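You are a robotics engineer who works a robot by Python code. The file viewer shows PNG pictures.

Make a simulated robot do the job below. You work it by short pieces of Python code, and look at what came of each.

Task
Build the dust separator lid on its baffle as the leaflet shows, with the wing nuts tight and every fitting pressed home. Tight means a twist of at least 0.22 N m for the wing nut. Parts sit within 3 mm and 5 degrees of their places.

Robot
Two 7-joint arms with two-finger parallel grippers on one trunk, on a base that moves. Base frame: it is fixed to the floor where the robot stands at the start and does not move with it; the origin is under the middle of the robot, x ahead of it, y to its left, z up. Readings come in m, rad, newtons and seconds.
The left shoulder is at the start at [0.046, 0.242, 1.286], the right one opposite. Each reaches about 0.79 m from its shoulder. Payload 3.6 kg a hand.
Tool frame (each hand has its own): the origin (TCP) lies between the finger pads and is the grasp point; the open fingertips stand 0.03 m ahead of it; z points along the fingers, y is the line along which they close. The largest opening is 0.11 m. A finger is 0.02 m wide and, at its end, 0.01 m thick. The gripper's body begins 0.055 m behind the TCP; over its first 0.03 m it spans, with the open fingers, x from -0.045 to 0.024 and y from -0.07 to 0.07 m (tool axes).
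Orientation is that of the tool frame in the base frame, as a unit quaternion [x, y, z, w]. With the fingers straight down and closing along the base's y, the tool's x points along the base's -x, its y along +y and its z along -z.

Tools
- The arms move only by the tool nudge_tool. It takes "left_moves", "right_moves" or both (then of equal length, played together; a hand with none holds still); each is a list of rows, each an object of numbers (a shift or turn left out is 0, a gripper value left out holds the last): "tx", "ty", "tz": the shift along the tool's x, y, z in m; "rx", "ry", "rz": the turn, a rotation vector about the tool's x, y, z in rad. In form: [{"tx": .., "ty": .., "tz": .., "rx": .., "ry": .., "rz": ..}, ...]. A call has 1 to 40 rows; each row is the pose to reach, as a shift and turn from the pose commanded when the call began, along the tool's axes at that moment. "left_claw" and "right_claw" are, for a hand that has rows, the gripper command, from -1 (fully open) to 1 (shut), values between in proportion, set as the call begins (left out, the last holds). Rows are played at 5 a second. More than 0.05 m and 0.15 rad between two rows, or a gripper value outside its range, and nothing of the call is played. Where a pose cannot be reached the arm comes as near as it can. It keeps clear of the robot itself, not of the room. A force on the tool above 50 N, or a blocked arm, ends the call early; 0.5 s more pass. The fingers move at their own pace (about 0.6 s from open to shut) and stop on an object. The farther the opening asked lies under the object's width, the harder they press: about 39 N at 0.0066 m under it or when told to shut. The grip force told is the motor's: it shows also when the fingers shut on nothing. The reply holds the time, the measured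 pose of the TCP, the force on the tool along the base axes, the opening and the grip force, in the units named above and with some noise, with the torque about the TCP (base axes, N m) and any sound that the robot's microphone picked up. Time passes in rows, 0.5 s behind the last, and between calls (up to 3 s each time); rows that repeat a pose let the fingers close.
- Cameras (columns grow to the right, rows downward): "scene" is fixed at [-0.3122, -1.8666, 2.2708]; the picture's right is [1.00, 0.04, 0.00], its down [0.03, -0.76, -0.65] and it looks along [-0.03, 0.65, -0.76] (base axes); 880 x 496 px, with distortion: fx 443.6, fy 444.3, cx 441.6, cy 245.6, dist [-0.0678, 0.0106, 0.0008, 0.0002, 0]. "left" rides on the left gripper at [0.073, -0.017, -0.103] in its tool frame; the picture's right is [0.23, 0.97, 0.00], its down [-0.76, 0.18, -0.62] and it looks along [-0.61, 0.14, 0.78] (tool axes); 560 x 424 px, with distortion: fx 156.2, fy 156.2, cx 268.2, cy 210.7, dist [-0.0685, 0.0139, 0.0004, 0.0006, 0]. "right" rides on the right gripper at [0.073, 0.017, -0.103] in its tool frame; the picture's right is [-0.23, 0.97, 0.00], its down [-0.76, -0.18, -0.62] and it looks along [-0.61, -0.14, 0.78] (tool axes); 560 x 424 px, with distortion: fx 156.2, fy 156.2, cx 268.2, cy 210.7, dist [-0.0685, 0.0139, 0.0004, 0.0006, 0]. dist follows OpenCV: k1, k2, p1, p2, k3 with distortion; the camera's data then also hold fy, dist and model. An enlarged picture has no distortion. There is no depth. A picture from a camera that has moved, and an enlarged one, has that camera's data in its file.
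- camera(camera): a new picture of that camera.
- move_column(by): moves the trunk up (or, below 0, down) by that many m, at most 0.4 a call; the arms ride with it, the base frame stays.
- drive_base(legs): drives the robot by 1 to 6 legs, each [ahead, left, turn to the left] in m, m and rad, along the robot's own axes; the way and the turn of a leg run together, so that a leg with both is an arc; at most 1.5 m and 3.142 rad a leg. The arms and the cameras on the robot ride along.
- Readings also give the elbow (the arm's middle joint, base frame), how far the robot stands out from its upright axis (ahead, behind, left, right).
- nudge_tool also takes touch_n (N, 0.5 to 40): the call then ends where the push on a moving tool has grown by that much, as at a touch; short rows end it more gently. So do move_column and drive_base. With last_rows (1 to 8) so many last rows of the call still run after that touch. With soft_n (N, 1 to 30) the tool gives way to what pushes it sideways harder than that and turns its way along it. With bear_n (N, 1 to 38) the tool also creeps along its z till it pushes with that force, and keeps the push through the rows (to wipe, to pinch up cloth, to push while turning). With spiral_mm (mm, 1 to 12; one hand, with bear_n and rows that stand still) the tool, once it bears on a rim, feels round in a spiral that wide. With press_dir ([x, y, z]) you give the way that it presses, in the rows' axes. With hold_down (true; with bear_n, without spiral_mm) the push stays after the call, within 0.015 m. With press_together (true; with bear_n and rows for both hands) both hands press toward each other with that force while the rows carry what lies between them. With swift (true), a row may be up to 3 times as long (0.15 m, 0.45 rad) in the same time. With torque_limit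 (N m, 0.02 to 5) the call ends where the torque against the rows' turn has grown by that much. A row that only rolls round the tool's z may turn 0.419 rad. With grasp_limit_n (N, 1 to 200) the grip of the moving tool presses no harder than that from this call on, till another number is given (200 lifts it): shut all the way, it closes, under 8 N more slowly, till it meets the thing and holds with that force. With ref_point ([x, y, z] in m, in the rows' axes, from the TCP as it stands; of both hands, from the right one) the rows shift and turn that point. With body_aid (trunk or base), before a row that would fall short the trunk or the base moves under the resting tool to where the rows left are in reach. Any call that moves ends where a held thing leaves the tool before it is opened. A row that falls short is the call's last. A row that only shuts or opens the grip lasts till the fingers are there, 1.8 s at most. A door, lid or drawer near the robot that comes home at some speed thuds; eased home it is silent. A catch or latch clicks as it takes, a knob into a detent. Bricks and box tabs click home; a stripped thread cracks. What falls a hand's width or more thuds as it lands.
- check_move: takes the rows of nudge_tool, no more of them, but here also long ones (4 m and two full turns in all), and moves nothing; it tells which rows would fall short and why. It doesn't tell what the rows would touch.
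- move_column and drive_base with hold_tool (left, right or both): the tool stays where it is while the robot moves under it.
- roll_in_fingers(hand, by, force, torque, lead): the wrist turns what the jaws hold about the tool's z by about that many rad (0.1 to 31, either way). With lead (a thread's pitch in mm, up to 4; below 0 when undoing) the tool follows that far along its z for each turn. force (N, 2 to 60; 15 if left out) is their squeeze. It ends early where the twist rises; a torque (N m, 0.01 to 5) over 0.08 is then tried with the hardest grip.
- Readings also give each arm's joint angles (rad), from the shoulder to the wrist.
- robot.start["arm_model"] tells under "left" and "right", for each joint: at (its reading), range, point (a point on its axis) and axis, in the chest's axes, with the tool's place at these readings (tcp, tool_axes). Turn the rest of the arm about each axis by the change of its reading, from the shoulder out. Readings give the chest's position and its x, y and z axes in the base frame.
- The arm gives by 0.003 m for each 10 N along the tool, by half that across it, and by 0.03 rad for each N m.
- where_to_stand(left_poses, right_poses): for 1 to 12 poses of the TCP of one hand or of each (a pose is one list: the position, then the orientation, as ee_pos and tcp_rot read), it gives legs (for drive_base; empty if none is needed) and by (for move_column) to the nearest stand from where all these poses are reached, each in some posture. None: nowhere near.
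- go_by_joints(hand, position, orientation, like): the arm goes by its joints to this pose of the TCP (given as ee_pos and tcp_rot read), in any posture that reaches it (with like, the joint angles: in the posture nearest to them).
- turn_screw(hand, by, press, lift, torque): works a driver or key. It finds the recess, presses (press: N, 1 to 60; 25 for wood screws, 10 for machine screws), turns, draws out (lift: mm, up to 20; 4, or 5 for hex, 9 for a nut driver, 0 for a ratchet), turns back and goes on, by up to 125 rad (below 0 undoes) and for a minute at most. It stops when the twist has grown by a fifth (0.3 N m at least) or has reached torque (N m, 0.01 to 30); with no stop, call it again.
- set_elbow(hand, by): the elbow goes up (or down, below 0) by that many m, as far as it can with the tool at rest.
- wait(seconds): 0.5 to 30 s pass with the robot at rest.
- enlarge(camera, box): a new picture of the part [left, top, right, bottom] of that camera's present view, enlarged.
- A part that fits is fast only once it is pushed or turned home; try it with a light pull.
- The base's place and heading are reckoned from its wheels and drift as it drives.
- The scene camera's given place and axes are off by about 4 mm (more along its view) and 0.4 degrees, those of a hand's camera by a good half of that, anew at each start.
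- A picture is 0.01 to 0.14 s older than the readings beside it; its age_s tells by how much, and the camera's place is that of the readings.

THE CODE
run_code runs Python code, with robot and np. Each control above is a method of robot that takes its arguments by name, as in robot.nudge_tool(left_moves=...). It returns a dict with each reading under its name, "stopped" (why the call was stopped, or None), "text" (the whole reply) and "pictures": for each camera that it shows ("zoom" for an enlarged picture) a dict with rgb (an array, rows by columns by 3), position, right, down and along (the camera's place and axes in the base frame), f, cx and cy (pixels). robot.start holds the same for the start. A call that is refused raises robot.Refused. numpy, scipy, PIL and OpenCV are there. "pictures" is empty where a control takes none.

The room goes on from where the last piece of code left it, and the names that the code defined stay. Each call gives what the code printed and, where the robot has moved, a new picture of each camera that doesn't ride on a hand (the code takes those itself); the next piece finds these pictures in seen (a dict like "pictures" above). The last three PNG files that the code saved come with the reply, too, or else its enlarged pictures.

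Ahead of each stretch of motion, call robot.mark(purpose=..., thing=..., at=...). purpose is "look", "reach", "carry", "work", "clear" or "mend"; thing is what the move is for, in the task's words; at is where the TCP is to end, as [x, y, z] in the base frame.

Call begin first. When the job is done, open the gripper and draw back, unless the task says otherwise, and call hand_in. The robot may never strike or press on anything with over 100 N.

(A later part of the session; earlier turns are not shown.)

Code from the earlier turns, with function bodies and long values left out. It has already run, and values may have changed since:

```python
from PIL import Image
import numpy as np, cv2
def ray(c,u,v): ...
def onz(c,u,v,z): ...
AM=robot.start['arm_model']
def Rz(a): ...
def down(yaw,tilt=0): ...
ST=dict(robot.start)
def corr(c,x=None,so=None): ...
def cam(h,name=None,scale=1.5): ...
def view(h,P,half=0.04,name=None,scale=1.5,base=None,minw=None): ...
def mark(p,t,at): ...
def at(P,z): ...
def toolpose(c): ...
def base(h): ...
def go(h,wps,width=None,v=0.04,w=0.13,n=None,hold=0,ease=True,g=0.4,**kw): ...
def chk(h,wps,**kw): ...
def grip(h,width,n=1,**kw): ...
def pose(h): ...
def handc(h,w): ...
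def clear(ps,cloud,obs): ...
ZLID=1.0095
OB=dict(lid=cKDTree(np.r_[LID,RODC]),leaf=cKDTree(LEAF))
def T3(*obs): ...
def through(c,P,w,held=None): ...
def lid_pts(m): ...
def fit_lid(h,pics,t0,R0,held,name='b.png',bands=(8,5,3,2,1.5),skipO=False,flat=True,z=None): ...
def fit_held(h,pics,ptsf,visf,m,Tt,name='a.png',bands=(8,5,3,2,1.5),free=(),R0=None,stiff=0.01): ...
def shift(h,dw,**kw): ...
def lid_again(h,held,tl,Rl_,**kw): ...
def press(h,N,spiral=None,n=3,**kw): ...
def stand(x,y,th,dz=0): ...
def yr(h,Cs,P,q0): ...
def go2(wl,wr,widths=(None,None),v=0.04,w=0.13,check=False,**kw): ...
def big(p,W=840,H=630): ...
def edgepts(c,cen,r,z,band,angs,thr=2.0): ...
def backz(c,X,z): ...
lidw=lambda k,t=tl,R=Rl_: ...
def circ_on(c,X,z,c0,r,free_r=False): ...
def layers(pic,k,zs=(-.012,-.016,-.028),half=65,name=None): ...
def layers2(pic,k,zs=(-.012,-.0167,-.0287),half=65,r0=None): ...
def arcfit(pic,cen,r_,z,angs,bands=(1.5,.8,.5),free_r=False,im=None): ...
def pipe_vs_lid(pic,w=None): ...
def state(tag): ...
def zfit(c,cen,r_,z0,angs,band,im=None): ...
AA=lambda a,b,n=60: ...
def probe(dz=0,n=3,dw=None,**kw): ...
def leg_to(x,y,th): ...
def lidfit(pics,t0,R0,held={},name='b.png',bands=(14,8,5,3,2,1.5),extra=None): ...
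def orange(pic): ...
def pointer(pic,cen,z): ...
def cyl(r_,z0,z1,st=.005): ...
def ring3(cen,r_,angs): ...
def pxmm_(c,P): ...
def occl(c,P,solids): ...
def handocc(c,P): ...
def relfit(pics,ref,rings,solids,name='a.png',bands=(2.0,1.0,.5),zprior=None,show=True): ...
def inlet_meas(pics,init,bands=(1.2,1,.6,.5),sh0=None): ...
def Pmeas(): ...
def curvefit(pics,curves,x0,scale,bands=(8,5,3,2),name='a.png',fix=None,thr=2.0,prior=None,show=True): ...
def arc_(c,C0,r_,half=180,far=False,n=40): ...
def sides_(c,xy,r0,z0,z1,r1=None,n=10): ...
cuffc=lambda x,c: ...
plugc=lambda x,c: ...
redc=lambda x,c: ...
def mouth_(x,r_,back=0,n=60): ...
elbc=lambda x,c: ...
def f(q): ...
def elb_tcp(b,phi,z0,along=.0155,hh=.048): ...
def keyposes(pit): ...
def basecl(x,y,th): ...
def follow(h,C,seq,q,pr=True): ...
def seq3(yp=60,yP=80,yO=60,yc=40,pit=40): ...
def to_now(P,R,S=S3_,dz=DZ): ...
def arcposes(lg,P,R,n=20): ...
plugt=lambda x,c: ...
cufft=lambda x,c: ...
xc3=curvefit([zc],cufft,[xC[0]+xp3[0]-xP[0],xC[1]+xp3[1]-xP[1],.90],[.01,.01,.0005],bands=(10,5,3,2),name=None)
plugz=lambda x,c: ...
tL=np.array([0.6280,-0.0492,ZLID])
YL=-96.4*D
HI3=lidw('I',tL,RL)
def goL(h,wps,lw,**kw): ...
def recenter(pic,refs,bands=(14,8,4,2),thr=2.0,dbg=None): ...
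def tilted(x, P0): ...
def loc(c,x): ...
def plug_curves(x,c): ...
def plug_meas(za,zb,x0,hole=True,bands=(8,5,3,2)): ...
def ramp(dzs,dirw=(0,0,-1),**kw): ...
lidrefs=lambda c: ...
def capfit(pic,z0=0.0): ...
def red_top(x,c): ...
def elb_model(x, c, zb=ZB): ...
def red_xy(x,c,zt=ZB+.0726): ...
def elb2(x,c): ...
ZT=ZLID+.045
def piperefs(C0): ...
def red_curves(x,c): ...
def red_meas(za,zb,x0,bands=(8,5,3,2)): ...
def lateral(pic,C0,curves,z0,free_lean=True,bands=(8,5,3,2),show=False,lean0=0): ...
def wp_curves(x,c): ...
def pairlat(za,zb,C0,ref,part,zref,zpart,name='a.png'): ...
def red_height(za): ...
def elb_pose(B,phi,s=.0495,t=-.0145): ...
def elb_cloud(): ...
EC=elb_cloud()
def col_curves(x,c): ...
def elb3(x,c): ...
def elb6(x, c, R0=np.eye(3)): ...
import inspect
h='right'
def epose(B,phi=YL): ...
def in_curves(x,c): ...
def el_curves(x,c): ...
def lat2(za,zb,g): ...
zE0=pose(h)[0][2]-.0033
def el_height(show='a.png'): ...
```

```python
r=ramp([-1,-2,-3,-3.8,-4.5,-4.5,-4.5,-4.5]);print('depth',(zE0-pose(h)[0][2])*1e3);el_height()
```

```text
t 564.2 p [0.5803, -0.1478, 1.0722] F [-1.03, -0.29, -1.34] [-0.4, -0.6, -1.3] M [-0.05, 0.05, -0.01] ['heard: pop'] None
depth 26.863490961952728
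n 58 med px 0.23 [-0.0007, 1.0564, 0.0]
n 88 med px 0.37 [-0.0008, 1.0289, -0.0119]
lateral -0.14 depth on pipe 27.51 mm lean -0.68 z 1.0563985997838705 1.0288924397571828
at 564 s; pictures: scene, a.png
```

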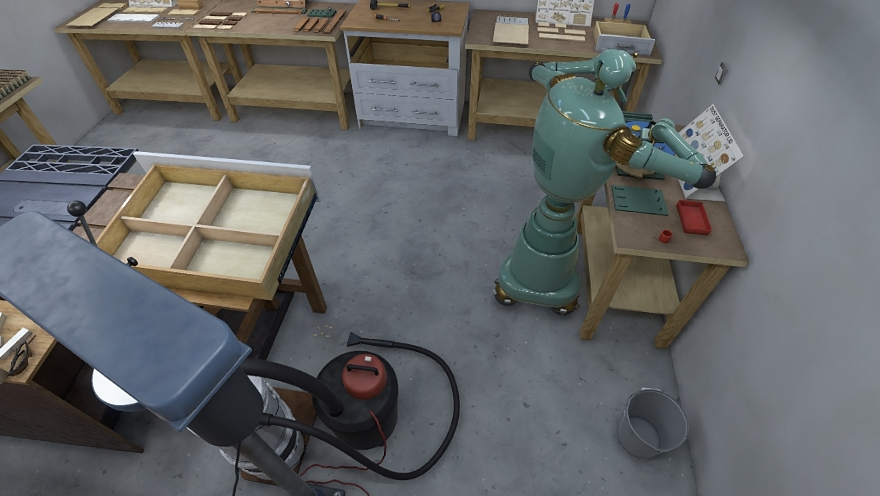

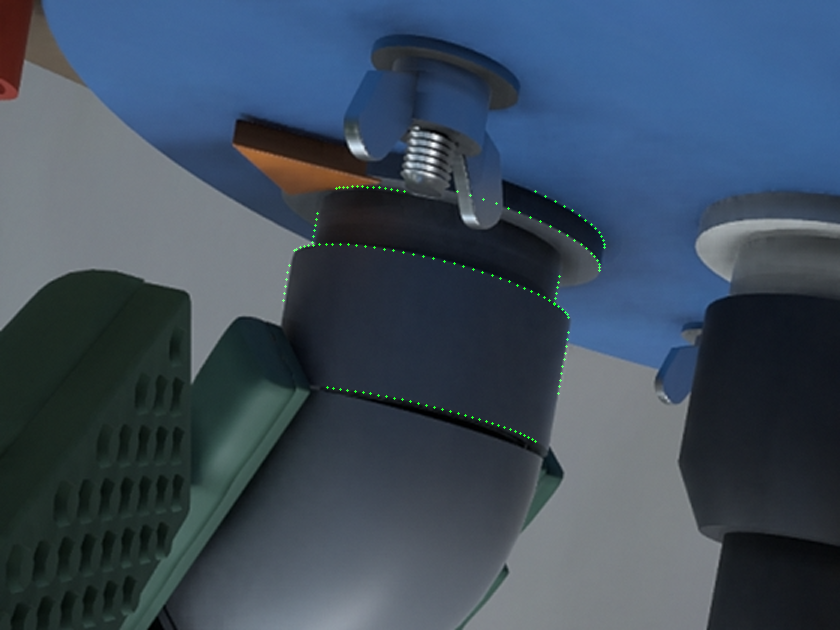

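```python
mark('mend','grey elbow',pose(h)[0]+[0,0,.0015])
r=ramp([-.7,-1.5,-1.5,-1.5,-1.5]);print('depth',(zE0-pose(h)[0][2])*1e3);el_height()
zb=view('right',at(HI3,ZLID+.005),.04,'b.png')
```

```text
t 565.3 p [0.5793, -0.1479, 1.0721] F [0.54, -0.56, -1.63] [0.9, -1.8, -0.8] M [-0.06, -0.04, -0.03] [] None
depth 25.943313142829496
n 45 med px 0.39 [-0.0001, 1.0559, 0.0]
n 87 med px 0.39 [-0.0008, 1.0302, -0.0073]
lateral -0.73 depth on pipe 25.70 mm lean -0.42 z 1.0558622947601015 1.03016208761567
at 565 s; pictures: scene, a.png, b.png
```

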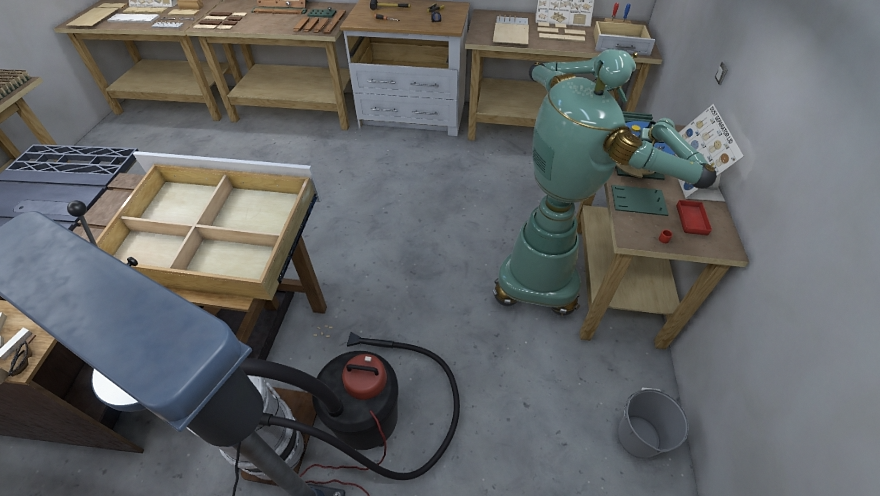

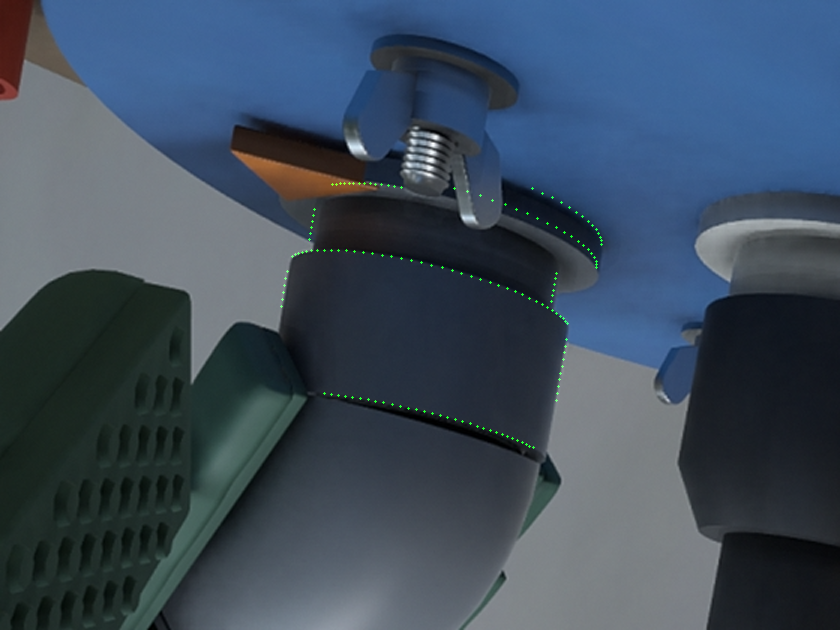

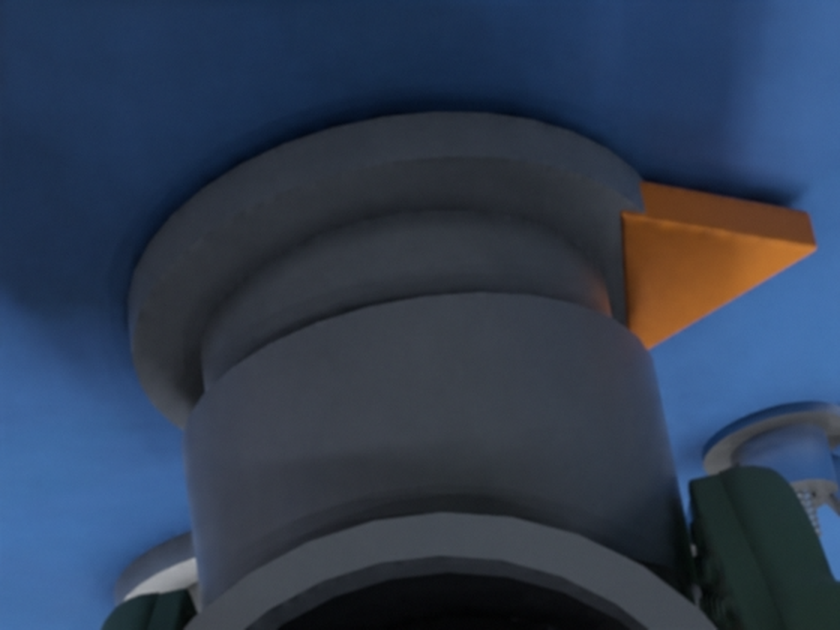

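```python
mark('mend','inlet',pose(h)[0]-[0,0,.002])
r=ramp([1,2,3,4,5,6,7,8,8,8,8]);print('depth',(zE0-pose(h)[0][2])*1e3)
```

```text
t 567.6 p [0.5794, -0.1482, 1.0711] F [1.96, -0.06, 12.44] [1.8, -0.3, 12.8] M [0.13, 0.01, 0.04] [] None
depth 27.94589338611786
at 568 s; pictures: scene
```

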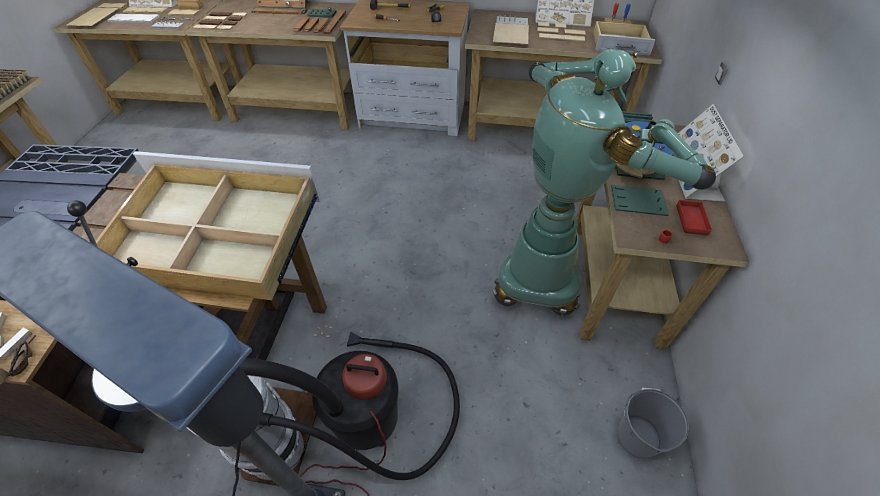

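```python
zb=view('right',at(HI3,ZLID+.005)+[-.012,0,0],.045,'b.png')
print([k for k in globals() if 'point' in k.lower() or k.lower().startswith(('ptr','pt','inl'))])
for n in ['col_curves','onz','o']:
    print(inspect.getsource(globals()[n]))
print(OB['nuts'].data.reshape(3,-1,3).mean(1) if len(OB['nuts'].data)%3==0 else OB['nuts'].data.shape, OB['nuts'].data[:,2].max())
print(np.round(ST['left_joint angles'],2),AM['left']['range'])
```

```text
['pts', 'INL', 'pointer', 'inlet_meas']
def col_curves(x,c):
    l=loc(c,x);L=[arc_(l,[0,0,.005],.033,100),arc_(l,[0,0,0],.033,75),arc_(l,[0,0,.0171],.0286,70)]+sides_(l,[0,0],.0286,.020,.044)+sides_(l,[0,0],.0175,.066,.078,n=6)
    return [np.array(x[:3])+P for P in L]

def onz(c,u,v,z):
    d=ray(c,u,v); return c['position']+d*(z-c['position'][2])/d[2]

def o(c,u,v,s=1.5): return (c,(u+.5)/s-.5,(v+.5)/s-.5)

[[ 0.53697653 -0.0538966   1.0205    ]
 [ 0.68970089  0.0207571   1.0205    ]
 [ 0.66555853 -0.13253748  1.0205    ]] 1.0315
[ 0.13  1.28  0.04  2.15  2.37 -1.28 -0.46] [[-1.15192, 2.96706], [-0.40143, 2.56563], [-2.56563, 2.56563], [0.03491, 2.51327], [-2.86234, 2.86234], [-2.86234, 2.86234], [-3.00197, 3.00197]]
at 568 s; pictures: b.png
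```

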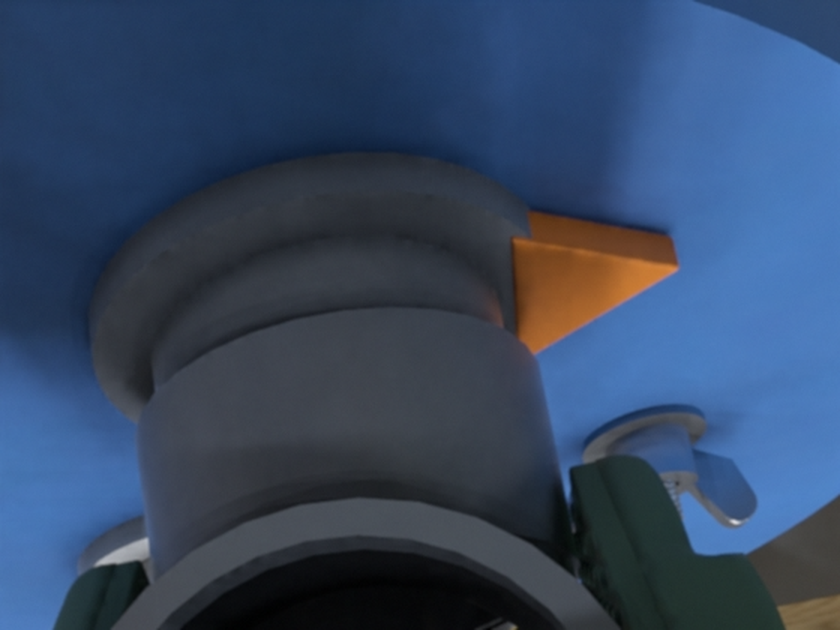

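```python
c=corr(zb)
pts_=[onz(c,(u+.5)/1.5-.5,(v+.5)/1.5-.5,ZLID+.0052) for u,v in ((678,268),(513,238),(519,362))]
xi=curvefit([zb],lambda x,c:[arc_(c,[x[0],x[1],x[2]+.005],.033,85)[:36],arc_(c,[x[0],x[1],x[2]],.033,75)[:36],arc_(c,[x[0],x[1],x[2]+.0173],.0288,70)],[.5827,-.1289,ZLID],[.005]*3,name='a.png')
for P in pts_: d=P-xi;print(P.round(4),np.hypot(*d[:2]).round(4),np.degrees(np.arctan2(d[1],d[0])).round(1))
```

```text
n 99 med px 0.22 [0.5821, -0.127, 1.0082]
[ 0.5327 -0.1229  1.0147] 0.0495 175.2
[ 0.553  -0.1412  1.0147] 0.0324 -154.0
[ 0.5565 -0.1098  1.0147] 0.0309 146.2
at 568 s; pictures: a.png
```

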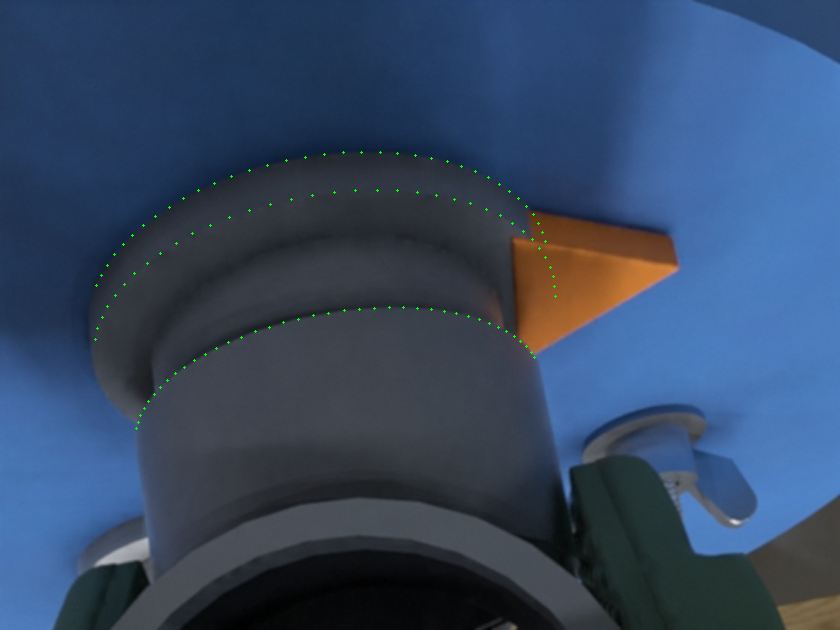

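```python
from scipy.spatial import cKDTree
ELW=at(HI3,1.0266)+EC@Rz(YL).T
OB['elbow']=cKDTree(ELW)
def dense_cyl(C,r,z0,z1): 
    a=np.linspace(0,2*np.pi,90,endpoint=False);zz=np.arange(z0,z1+1e-6,.002);return np.array([[C[0]+r*np.cos(t),C[1]+r*np.sin(t),z] for t in a for z in zz])
OB['red']=cKDTree(np.r_[dense_cyl(tL,.0286,1.0266,1.060),dense_cyl(tL,.0255,1.06,1.0688),dense_cyl(tL,.0175,1.0688,1.099),dense_cyl(tL,.033,1.0095,1.0145)])
def colpose(C,hd,pit=np.radians(42),zc=ZLID+.0015,back=0):
    R=down(hd+np.pi,pit);corner=np.array([.01,0,.03]);p=at(C,zc)-R@corner;return p-back*R[:,2],R
print(colpose(tL,np.radians(130)))
for hd in (130,138,146,154,162):
  for pit in (42,48):
    ps=[colpose(HI3,np.radians(hd),np.radians(pit),back=b) for b in (0,.01,.02,.03,.045)]
    print(hd,pit,clear(ps,handc('left',.074),{k:OB[k] for k in ('red','elbow','nuts','plug')}))
```

```text
(array([ 0.61987358, -0.03951531,  1.03998565]), array([[-0.47768429,  0.76604444,  0.43010886],
       [ 0.56928196,  0.64278761, -0.51258378],
       [-0.66913061,  0.        , -0.74314483]]))
130 42 {'red': 0.0, 'elbow': 0.008, 'nuts': 0.026, 'plug': 0.058}
130 48 {'red': 0.0, 'elbow': 0.008, 'nuts': 0.026, 'plug': 0.049}
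138 42 {'red': 0.003, 'elbow': 0.008, 'nuts': 0.03, 'plug': 0.058}
138 48 {'red': 0.003, 'elbow': 0.008, 'nuts': 0.024, 'plug': 0.051}
146 42 {'red': 0.004, 'elbow': 0.008, 'nuts': 0.026, 'plug': 0.062}
146 48 {'red': 0.004, 'elbow': 0.008, 'nuts': 0.02, 'plug': 0.057}
154 42 {'red': 0.005, 'elbow': 0.008, 'nuts': 0.022, 'plug': 0.069}
154 48 {'red': 0.005, 'elbow': 0.008, 'nuts': 0.016, 'plug': 0.066}
162 42 {'red': 0.007, 'elbow': 0.008, 'nuts': 0.016, 'plug': 0.073}
162 48 {'red': 0.009, 'elbow': 0.008, 'nuts': 0.011, 'plug': 0.073}
at 568 s; pictures: none, as the robot has not moved
```

```python
print(xc3)
def cuffpose(z,yaw=20): return at(xc3,z),down(np.radians(yaw))
pR,RR=base('right')
wr=[(pR-.06*RR[:,2]+[0,0,.004],RR),(np.array([.67,-.33,1.12]),down(np.radians(62),np.radians(28))),(np.array([.69,-.50,1.03]),down(np.radians(36),np.radians(10))),(at(xc3,.965)+[.02,.005,0],down(np.radians(22))),cuffpose(.955)]
for hd in (138,146,152,158):
  for pit in (38,42):
    pp,Rp=colpose(HI3,np.radians(hd),np.radians(pit),back=.04)
    wl=[(np.array([.50,.01,1.115]),down(np.radians(hd-180-8),np.radians(46))),(pp,Rp),colpose(HI3,np.radians(hd),np.radians(pit))]
    print(hd,pit,end=' ');chk('left',wl)
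chk('right',wr)
```

```text
[ 0.60503561 -0.57553179  0.89980045]
138 38 every row is in reach
138 42 every row is in reach
146 38 every row is in reach
146 42 every row is in reach
152 38 left hand would fall short: row 4, 5, 6 (row 4: joint 4 at its end (1 is at the shoulder); short by 0.024 m and 0.052 rad; another posture of the arm reaches the last pose; with body_aid the robot looks for a place from which the rows are in reach)
152 42 left hand would fall short: row 4, 5, 6, 7 (row 4: joint 4 at its end (1 is at the shoulder); short by 0.024 m and 0.052 rad; another posture of the arm reaches the last pose; with body_aid the robot looks for a place from which the rows are in reach)
158 38 left hand would fall short: row 4, 5, 6, 7, 8 (row 4: joint 4 at its end (1 is at the shoulder); short by 0.035 m and 0.122 rad; another posture of the arm reaches the last pose; with body_aid the robot looks for a place from which the rows are in reach)
158 42 left hand would fall short: row 4, 5, 6, 7, 8 (row 4: joint 4 at its end (1 is at the shoulder); short by 0.033 m and 0.105 rad; another posture of the arm reaches the last pose; with body_aid the robot looks for a place from which the rows are in reach)
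every row is in reach
at 568 s; pictures: scene
```

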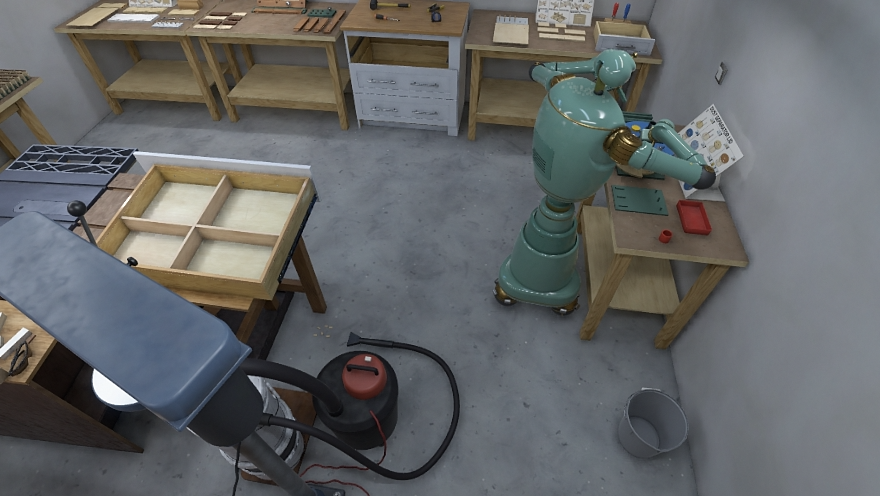

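```python
mark('clear','grey elbow',pose(h)[0])
r=ramp([-1.5,-3,-4,-4.7,-4.7,-4.7,-4.7],dirw=(-.1,0,-1))
F=r['right_mean force']
if abs(F[2])<2.5 and not any('heard' in l for l in r['text'].split('\n')):
    r=grip(h,.076,n=3);print([l for l in r['text'].split('\n') if 'heard' in l])
el_height()
```

```text
t 569.1 p [0.5797, -0.1478, 1.0715] F [-0.64, -0.29, 1.31] [-0.2, -0.3, 0.5] M [0.07, 0.02, 0.0] [] None
right t 570.1 p [ 0.5822 -0.148   1.0708] z [ 0.079  0.663 -0.745] yaw 82.9 w 0.0763 grip 0.0 F [0.0, -0.2, -0.4] M [0.03, 0.01, 0.0] q [ 1.43  0.7  -1.48  2.3   1.35 -1.18  0.89]
[]
n 55 med px 0.20 [-0.0005, 1.0563, 0.0]
n 94 med px 0.44 [-0.0009, 1.0287, -0.0025]
lateral -0.38 depth on pipe 27.63 mm lean -0.14 z 1.0563237481290837 1.0286961771020555
at 570 s; pictures: scene, a.png
```

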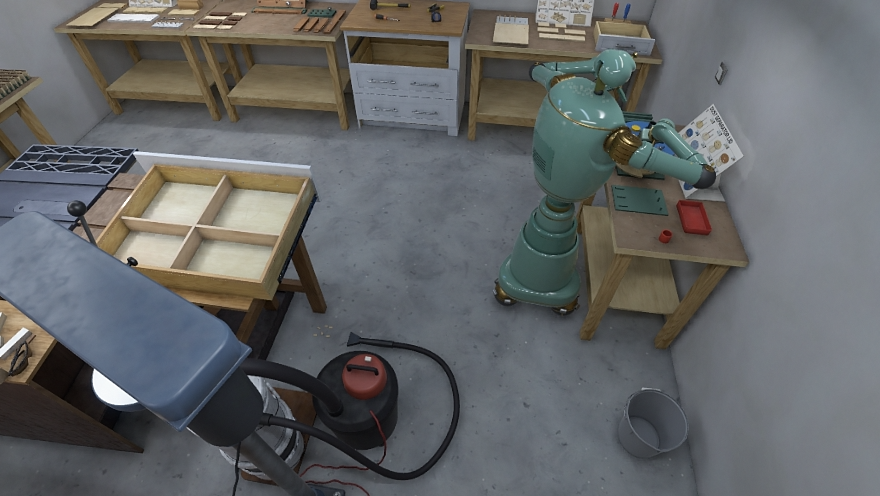

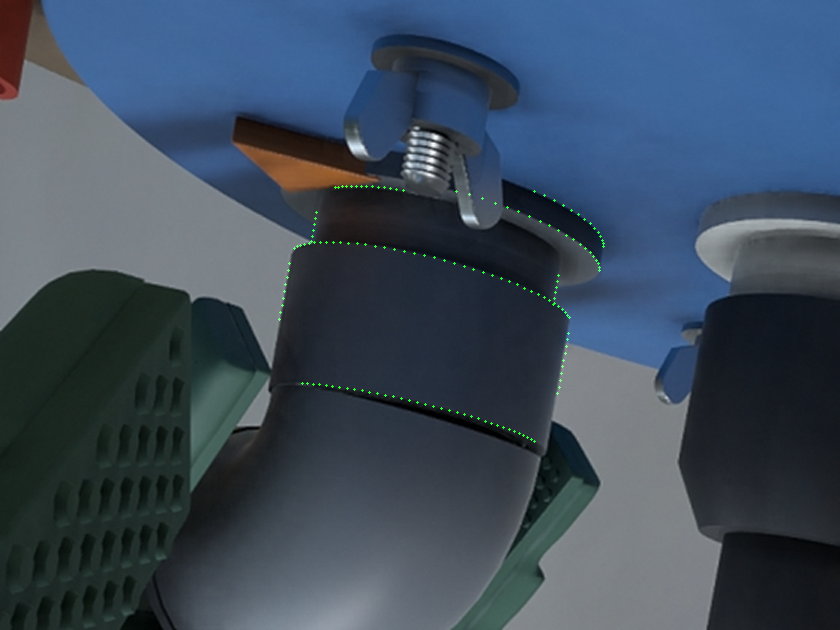

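```python
pR,RR=base('right')
wr=[(pR-.055*RR[:,2]+[0,0,.002],RR),(np.array([.66,-.32,1.12]),down(np.radians(64),np.radians(30))),(np.array([.69,-.49,1.03]),down(np.radians(38),np.radians(11))),(at(xc3,.965)+[.025,.008,0],down(np.radians(23))),cuffpose(.953)]
HD=np.radians(144);pp,Rp=colpose(HI3,HD,back=.04)
pLl,RLl=base('left')
wl=[(np.array([.495,.01,1.118]),down(np.radians(-44),np.radians(47))),(pp-.02*Rp[:,2],Rp),(pp,Rp)]
t,pl_,pr_=go2(wl,wr,check=True);print(t,len(pl_))
OBS={k:OB[k] for k in ('red','elbow','nuts','plug','leaf','rack','tray','bench','wall')}
print('L',clear(pl_,handc('left',.074),OBS),clear(pl_[:4],handc('left',.11),OBS));print('R',clear(pr_,handc('right',.076),OBS))
print('hands',min(cKDTree(a[0]+handc('left',.09)@a[1].T).query(b[0]+handc('right',.076)@b[1].T)[0].min() for a,b in zip(pl_,pr_)))
print([round(float((a[0]+handc('left',.09)@a[1].T)[:,2].min()),3) for a in pl_])
```

```text
left hand would fall short: row 8, 9, 10 (row 8: joint 4 at its end (1 is at the shoulder); short by 0.008 m and 0.017 rad; another posture of the arm reaches the last pose; with body_aid the robot looks for a place from which the rows are in reach) 15
L {'red': 0.011, 'elbow': 0.01, 'nuts': 0.028, 'plug': 0.071, 'leaf': 0.273, 'rack': 0.161, 'tray': 0.32, 'bench': 0.235, 'wall': 0.409} {'red': 0.125, 'elbow': 0.15, 'nuts': 0.099, 'plug': 0.087, 'leaf': 0.343, 'rack': 0.157, 'tray': 0.493, 'bench': 0.38, 'wall': 0.468}
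R {'red': 0.066, 'elbow': 0.012, 'nuts': 0.041, 'plug': 0.155, 'leaf': 0.176, 'rack': 0.334, 'tray': 0.085, 'bench': 0.063, 'wall': 0.196}
hands 0.20112218050499983
[1.087, 1.089, 1.09, 1.09, 1.09, 1.09, 1.09, 1.088, 1.085, 1.08, 1.074, 1.066, 1.058, 1.048, 1.041]
at 570 s; pictures: scene
```

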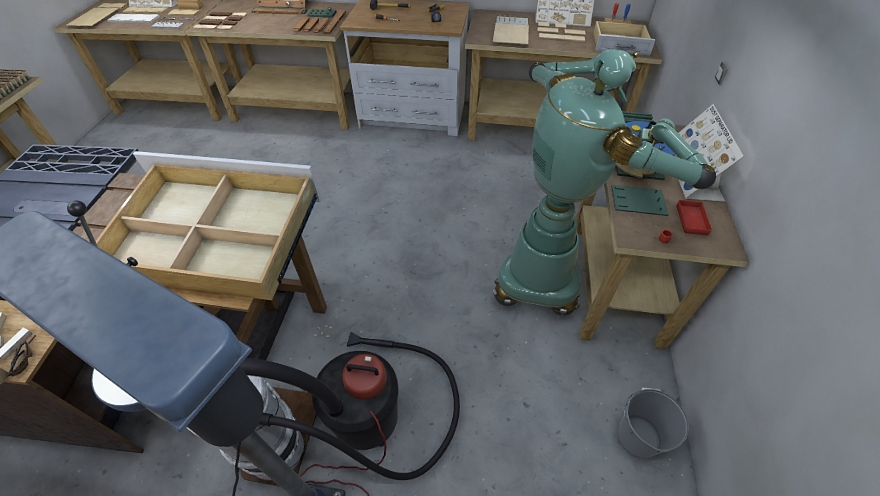

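```python
wl=[(np.array([.508,.005,1.104]),down(np.radians(-48),np.radians(46))),(pp-.012*Rp[:,2],down(np.radians(-37.5),np.radians(42.5))),(pp,Rp)]
t,pl_,pr_=go2(wl,wr,check=True);print(t,len(pl_))
cl=clear(pl_,handc('left',.074),OBS);print('L',cl)
if 'every row' in t and min(cl.values())>.008:
    mark('mend','inlet',pp)
    r=go2(wl,wr,widths=(.074,None));print([l for l in r['text'].split('\n') if 'heard' in l])
    cam('left','a.png');za=view('left',at(HI3,ZLID+.015),.05,'b.png');cam('right','c.png')
```

```text
every row is in reach 15
L {'red': 0.011, 'elbow': 0.01, 'nuts': 0.028, 'plug': 0.056, 'leaf': 0.273, 'rack': 0.159, 'tray': 0.32, 'bench': 0.235, 'wall': 0.409}
left t 573.6 p [ 0.548  -0.1054  1.0687] z [ 0.542 -0.391 -0.744] yaw -36.1 w 0.0736 grip 0.0 F [0.6, 0.5, 0.0] M [0.01, -0.02, 0.01] q [ 0.89  0.56 -0.96  2.42  1.37 -1.78  1.04]
right t 573.6 p [ 0.6021 -0.5763  0.9558] z [ 0.006 -0.003 -1.   ] yaw 19.9 w 0.0763 grip 0.1 F [-0.2, -0.3, -0.2] M [0.0, 0.02, 0.03] q [ 1.33  1.75 -1.7   2.3   1.7  -1.41  0.99]
[]
at 574 s; pictures: scene, a.png, b.png, c.png
```

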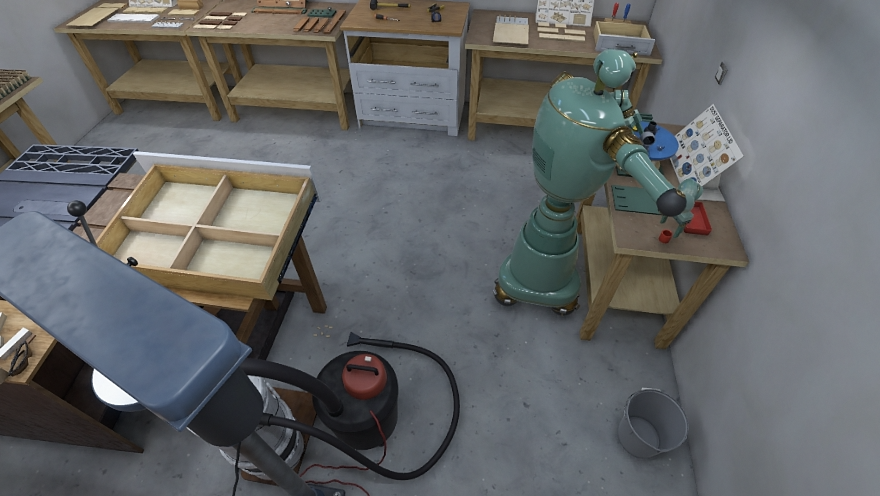

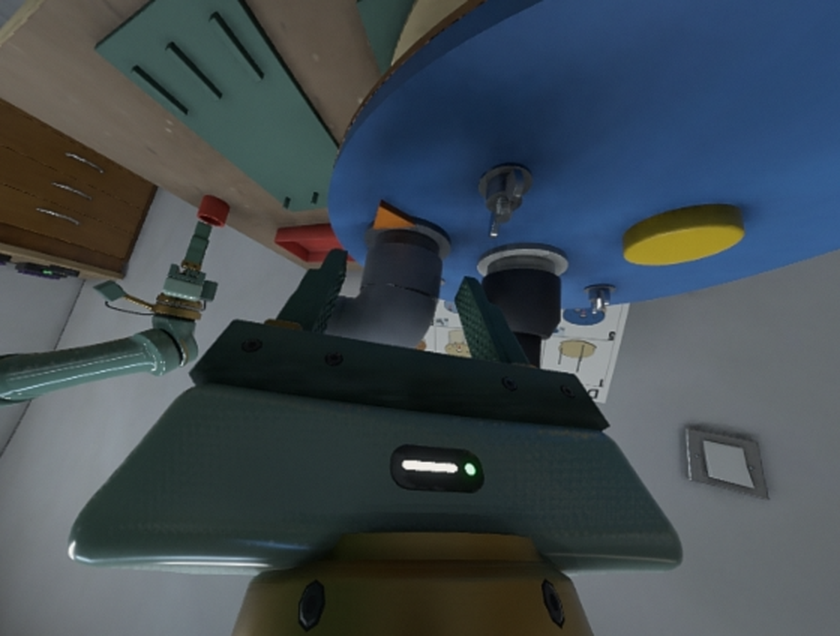

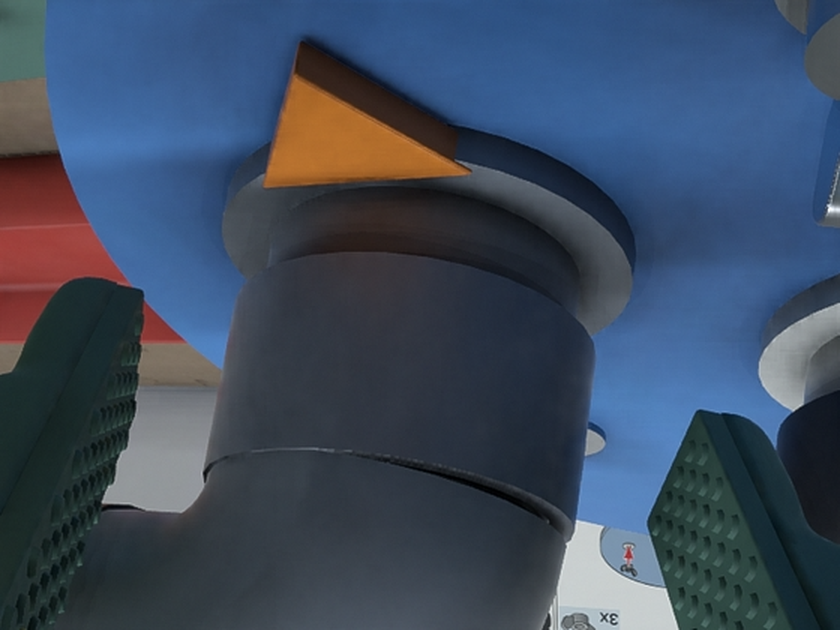

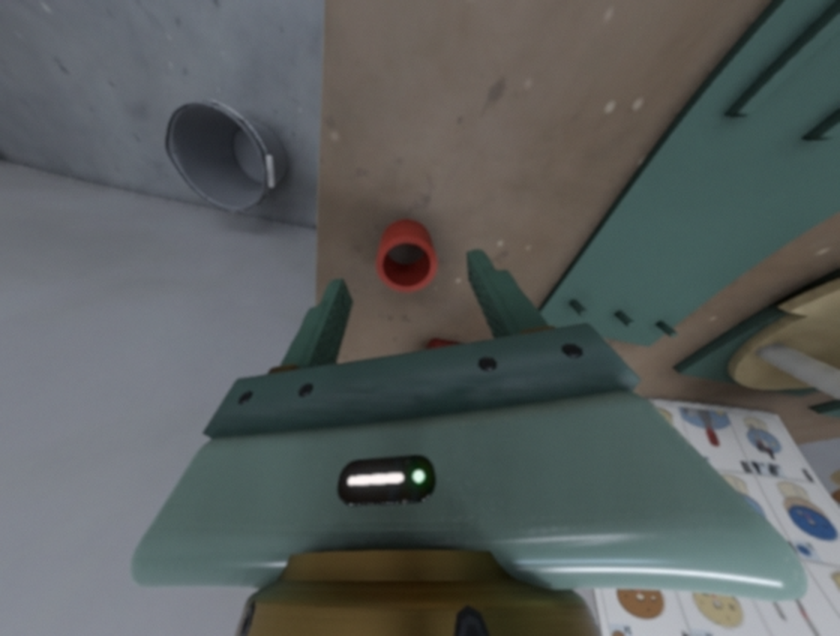

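```python
h='left'
def icol(x,c):
    l=loc(c,x);L=[arc_(l,[0,0,.005],.033,100),arc_(l,[0,0,0],.033,75),arc_(l,[0,0,.0173],.0288,70)]+sides_(l,[0,0],.0288,.020,.042)
    out=[]
    for P in L:
        a=np.degrees(np.arctan2(P[:,1],P[:,0]))%360;k=(P[:,2]>.01)|(a<145)|(a>207);out.append(np.array(x[:3])+P[k])
    return out
xI=curvefit([za],icol,[HI3[0],HI3[1],ZLID+.001],[.005]*3,bands=(14,8,4,2),name='a.png')
c=corr(za);T3=[onz(c,(u+.5)/1.5-.5,(v+.5)/1.5-.5,xI[2]+.0055) for u,v in ((295,72),(265,187),(471,173))]
for P in T3: d=P-xI;print(np.hypot(*d[:2]).round(4),(np.degrees(np.arctan2(d[1],d[0]))%360).round(1))
d=T3[1]-T3[2];print('base normal',(np.degrees(np.arctan2(d[1],d[0]))-90)%360)
zw=view('left',at(tL,ZLID+.02),.05);xW=curvefit([zw],col_curves,[tL[0],tL[1],ZLID+.001],[.005]*3,bands=(14,8,4,2),name='b.png')
print(xI-HI3,xW-tL,pose(h)[0]-base(h)[0])
```

```text
Traceback (most recent call last):
  File "code232", line 8, in <module>
    xI=curvefit([za],icol,[HI3[0],HI3[1],ZLID+.001],[.005]*3,bands=(14,8,4,2),name='a.png')
  File "code164", line 20, in curvefit
    s=least_squares(f,np.zeros(len(x)),loss='cauchy',f_scale=max(.5,band/4),max_nfev=15,diff_step=None);x=x+s.x*scale
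  File "code164", line 19, in f
    return np.concatenate([w*((proj(c,cv[id(c)][j][k])-X)*nn).sum(1) for c,j,k,X,nn,w in data if k.any()]+[(xx-np.array(x0))/np.maximum(scale,1e-12)*.3]+([prior(xx)] if prior else []))
                                      ~~~~~~~~~~~~^^^
IndexError: boolean index did not match indexed array along axis 0; size of axis is 24 but size of corresponding boolean axis is 23
at 574 s; pictures: none, as the robot has not moved
```

```python
def icol(x,c):
    l=loc(c,np.r_[HI3,0,0]);L=[arc_(l,[0,0,.005],.033,100),arc_(l,[0,0,0],.033,75),arc_(l,[0,0,.0173],.0288,70)]+sides_(l,[0,0],.0288,.020,.042)
    out=[]
    for P in L:
        a=np.degrees(np.arctan2(P[:,1],P[:,0]))%360;k=(P[:,2]>.01)|(a<145)|(a>207);out.append(np.array(x[:3])+P[k])
    return out
xI=curvefit([za],icol,[HI3[0],HI3[1],ZLID+.001],[.005]*3,bands=(14,8,4,2),name='a.png')
c=corr(za);T3=[onz(c,(u+.5)/1.5-.5,(v+.5)/1.5-.5,xI[2]+.0055) for u,v in ((295,72),(265,187),(471,173))]
for P in T3: d=P-xI;print(np.hypot(*d[:2]).round(4),(np.degrees(np.arctan2(d[1],d[0]))%360).round(1))
d=T3[1]-T3[2];print('base normal',(np.degrees(np.arctan2(d[1],d[0]))-90)%360)
zw=view('left',at(tL,ZLID+.02),.05);xW=curvefit([zw],col_curves,[tL[0],tL[1],ZLID+.001],[.005]*3,bands=(14,8,4,2),name='b.png')
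print(xI-HI3,xW-tL,pose(h)[0]-base(h)[0])
```

```text
n 111 med px 0.23 [0.5816, -0.129, 1.0095]
0.05 173.7
0.0311 204.0
0.0314 143.7
base normal 174.36739465851605
n 129 med px 0.24 [0.6287, -0.0503, 1.0096]
[ 1.57564567e-03 -1.30224593e-03 -4.57695500e-05] [ 0.00068588 -0.0011479   0.00014943] [-0.00012202 -0.00050966 -0.00059543]
at 574 s; pictures: a.png, b.png
```

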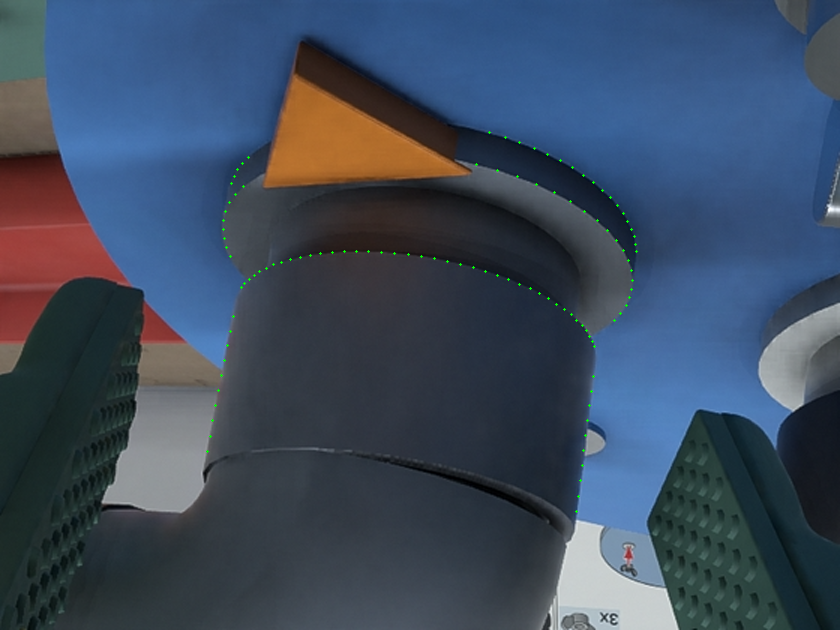

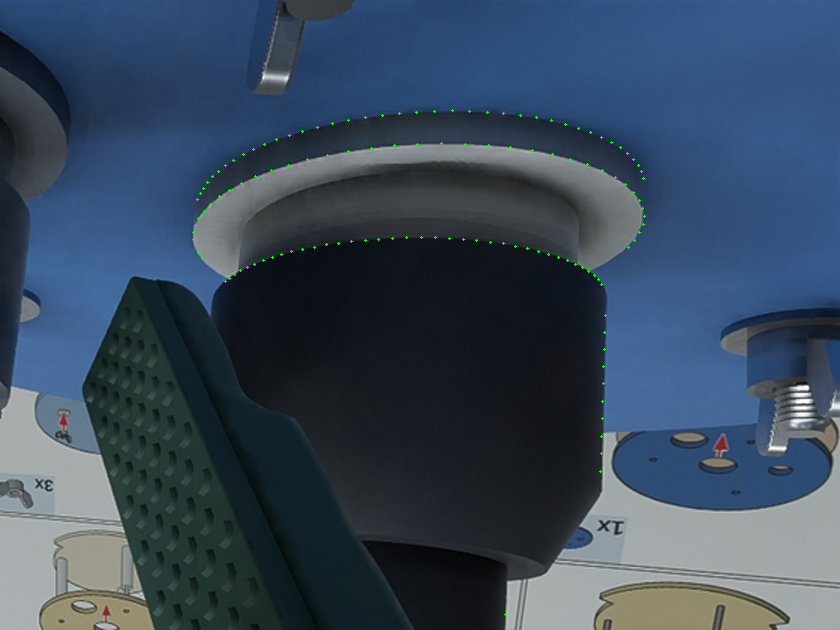

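```python
pg,Rg=colpose(xI,HD,zc=ZLID+.002)
mark('mend','inlet',pg)
r=go(h,[(pg-.015*Rg[:,2],Rg),(pg,Rg)],v=.008,touch_n=3,g=.4);print(r['stopped'],pg)
za=view('left',at(xI,ZLID+.012),.05,'a.png')
xI2=curvefit([za],icol,xI,[.005]*3,bands=(14,8,4,2),name=None)
p,R=pose(h);print('collar centre in tool',R.T@(xI2-p),'corner',p+R@[.01,0,.03])
```

```text
left t 575.7 p [ 0.5725 -0.1205  1.0406] z [ 0.542 -0.391 -0.744] yaw -36.1 w 0.0736 grip 0.1 F [0.3, -0.3, -0.1] M [-0.03, -0.01, -0.02] q [ 0.84  0.49 -1.    2.3   1.25 -1.71  0.94]
None [ 0.57141479 -0.12159786  1.04048565]
n 112 med px 0.23 [0.5827, -0.128, 1.0101]
collar centre in tool [ 0.01106174 -0.00018359  0.03110351] corner [ 0.58282529 -0.12783914  1.01161589]
at 576 s; pictures: scene, a.png
```

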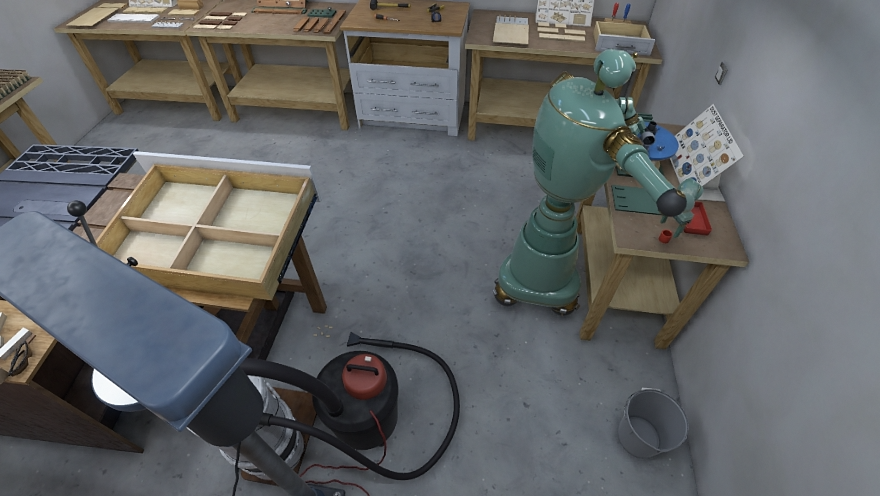

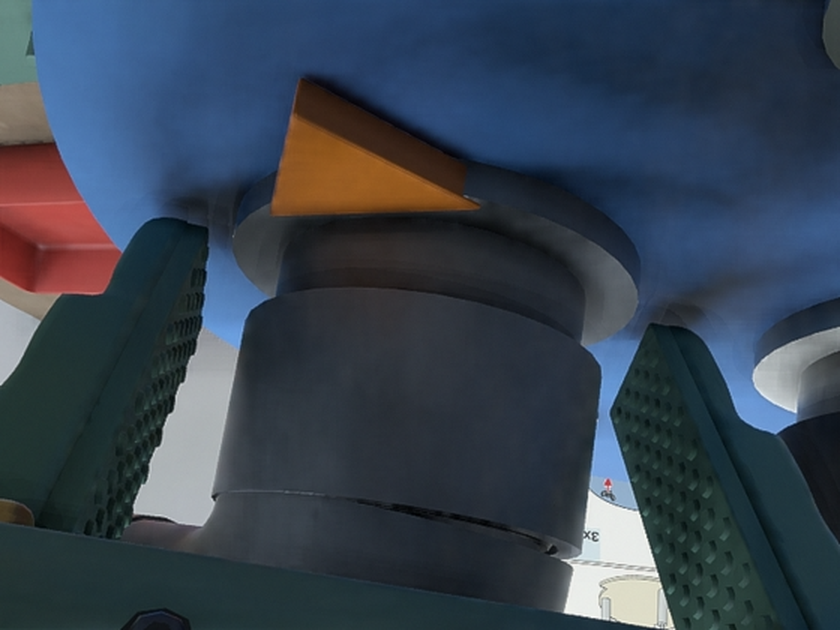

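```python
c=corr(za);pt,Rt_=toolpose(c)
for (u,v),sg in (((652,323),1),((612,412),1),((208,226),-1)):
    d=ray(c,(u+.5)/1.5-.5,(v+.5)/1.5-.5);n=Rt_[:,1];s=(sg*.0368+n@(pt-c['position']))/(n@d);P=c['position']+s*d
    print((Rt_.T@(P-pt)).round(4),'height over lid %.1f'%((P[2]-xI2[2])*1e3),'along %.1f'%((P-xI2)@[np.cos(HD),np.sin(HD),0]*1e3))
```

```text
[0.0133 0.0368 0.0253] height over lid 5.3 along 6.3
[-0.0048  0.0368  0.0253] height over lid 17.5 along -7.2
[ 0.0099 -0.0368  0.0328] height over lid 1.9 along -1.5
at 576 s; pictures: none, as the robot has not moved
```

```python
def heard(r): return [l for l in r['text'].split('\n') if 'heard' in l]
r=shift(h,[-.002*np.cos(HD),-.002*np.sin(HD),-.0014],touch_n=3,v=.004);print(r['stopped'],heard(r))
r=grip(h,.05,n=3,grasp_limit_n=25);print(heard(r),r.get('left_mean force'))
za=view('left',at(xI,ZLID+.012),.05,'a.png')
```

```text
left t 576.3 p [ 0.5728 -0.1209  1.039 ] z [ 0.542 -0.392 -0.744] yaw -36.1 w 0.0736 grip 0.0 F [-1.5, 0.3, 0.2] M [-0.01, 0.0, 0.04] q [ 0.83  0.49 -1.    2.3   1.24 -1.7   0.94]
None []
left t 577.2 p [ 0.5734 -0.1222  1.0394] z [ 0.542 -0.397 -0.741] yaw -36.2 w 0.0651 grip 22.5 F [-1.4, -0.6, -0.3] M [-0.01, 0.0, 0.03] q [ 0.83  0.49 -0.99  2.3   1.24 -1.69  0.93]
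  >> ['heard: snap']
['heard: snap'] [-0.56, -0.86, 1.44]
at 577 s; pictures: scene, a.png
```

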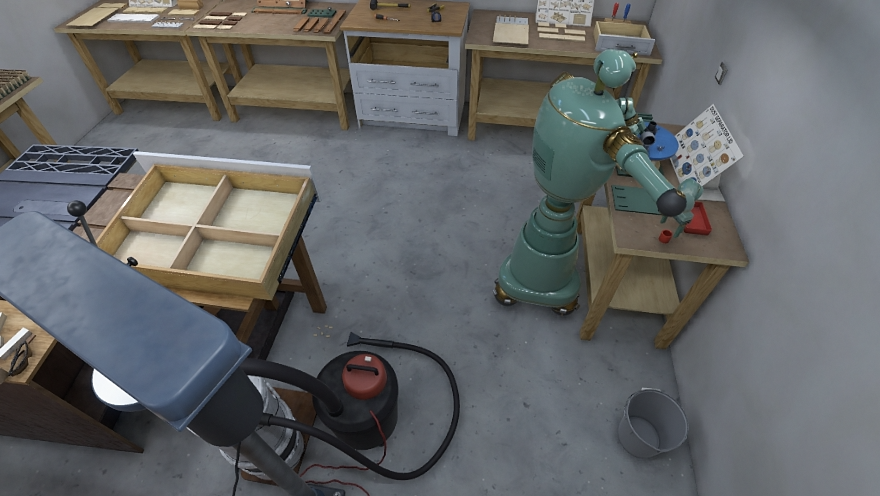

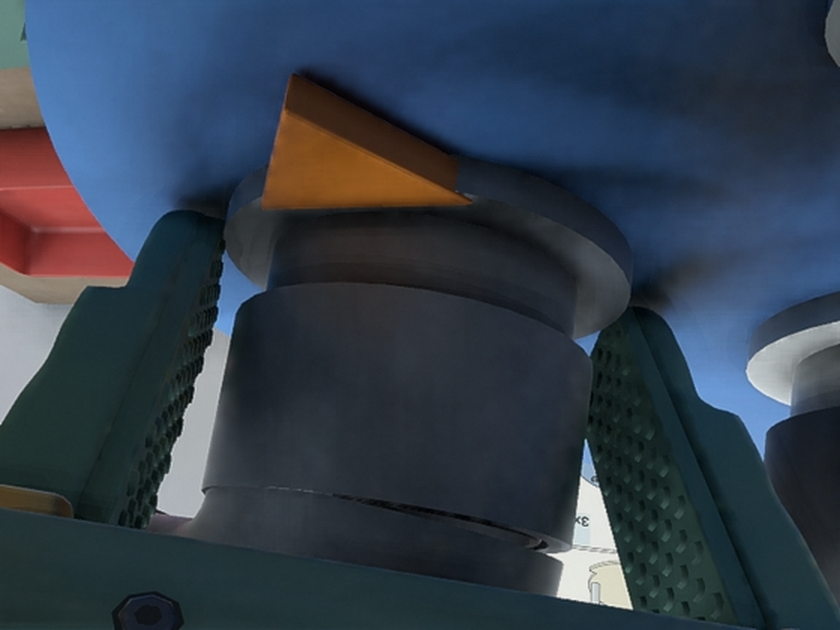

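```python
mark('mend','inlet',pose(h)[0])
r=ramp([1,2,3,4,4,4,4]);
if not heard(r):
    F=r['left_mean force'][2];up=(F+4.0)/2.6
    r=ramp(list(-np.linspace(0,up,6)[1:])+[-up]*3)
za=view('left',at(xI,ZLID+.012),.05);xI2=curvefit([za],icol,xI,[.005]*3,bands=(14,8,4,2),name='a.png');print(ST['left_width'])
```

```text
t 578.7 p [0.5739, -0.1214, 1.0393] F [-0.41, -0.23, 10.52] [0.1, 0.0, 11.4] M [-0.11, -0.1, -0.03] [] None
t 580.4 p [0.5742, -0.1216, 1.0395] F [-3.81, -0.32, -4.76] [-3.5, 0.0, -4.4] M [0.09, 0.06, 0.06] [] None
n 105 med px 0.20 [0.5829, -0.129, 1.0096]
0.065
at 580 s; pictures: scene, a.png
```

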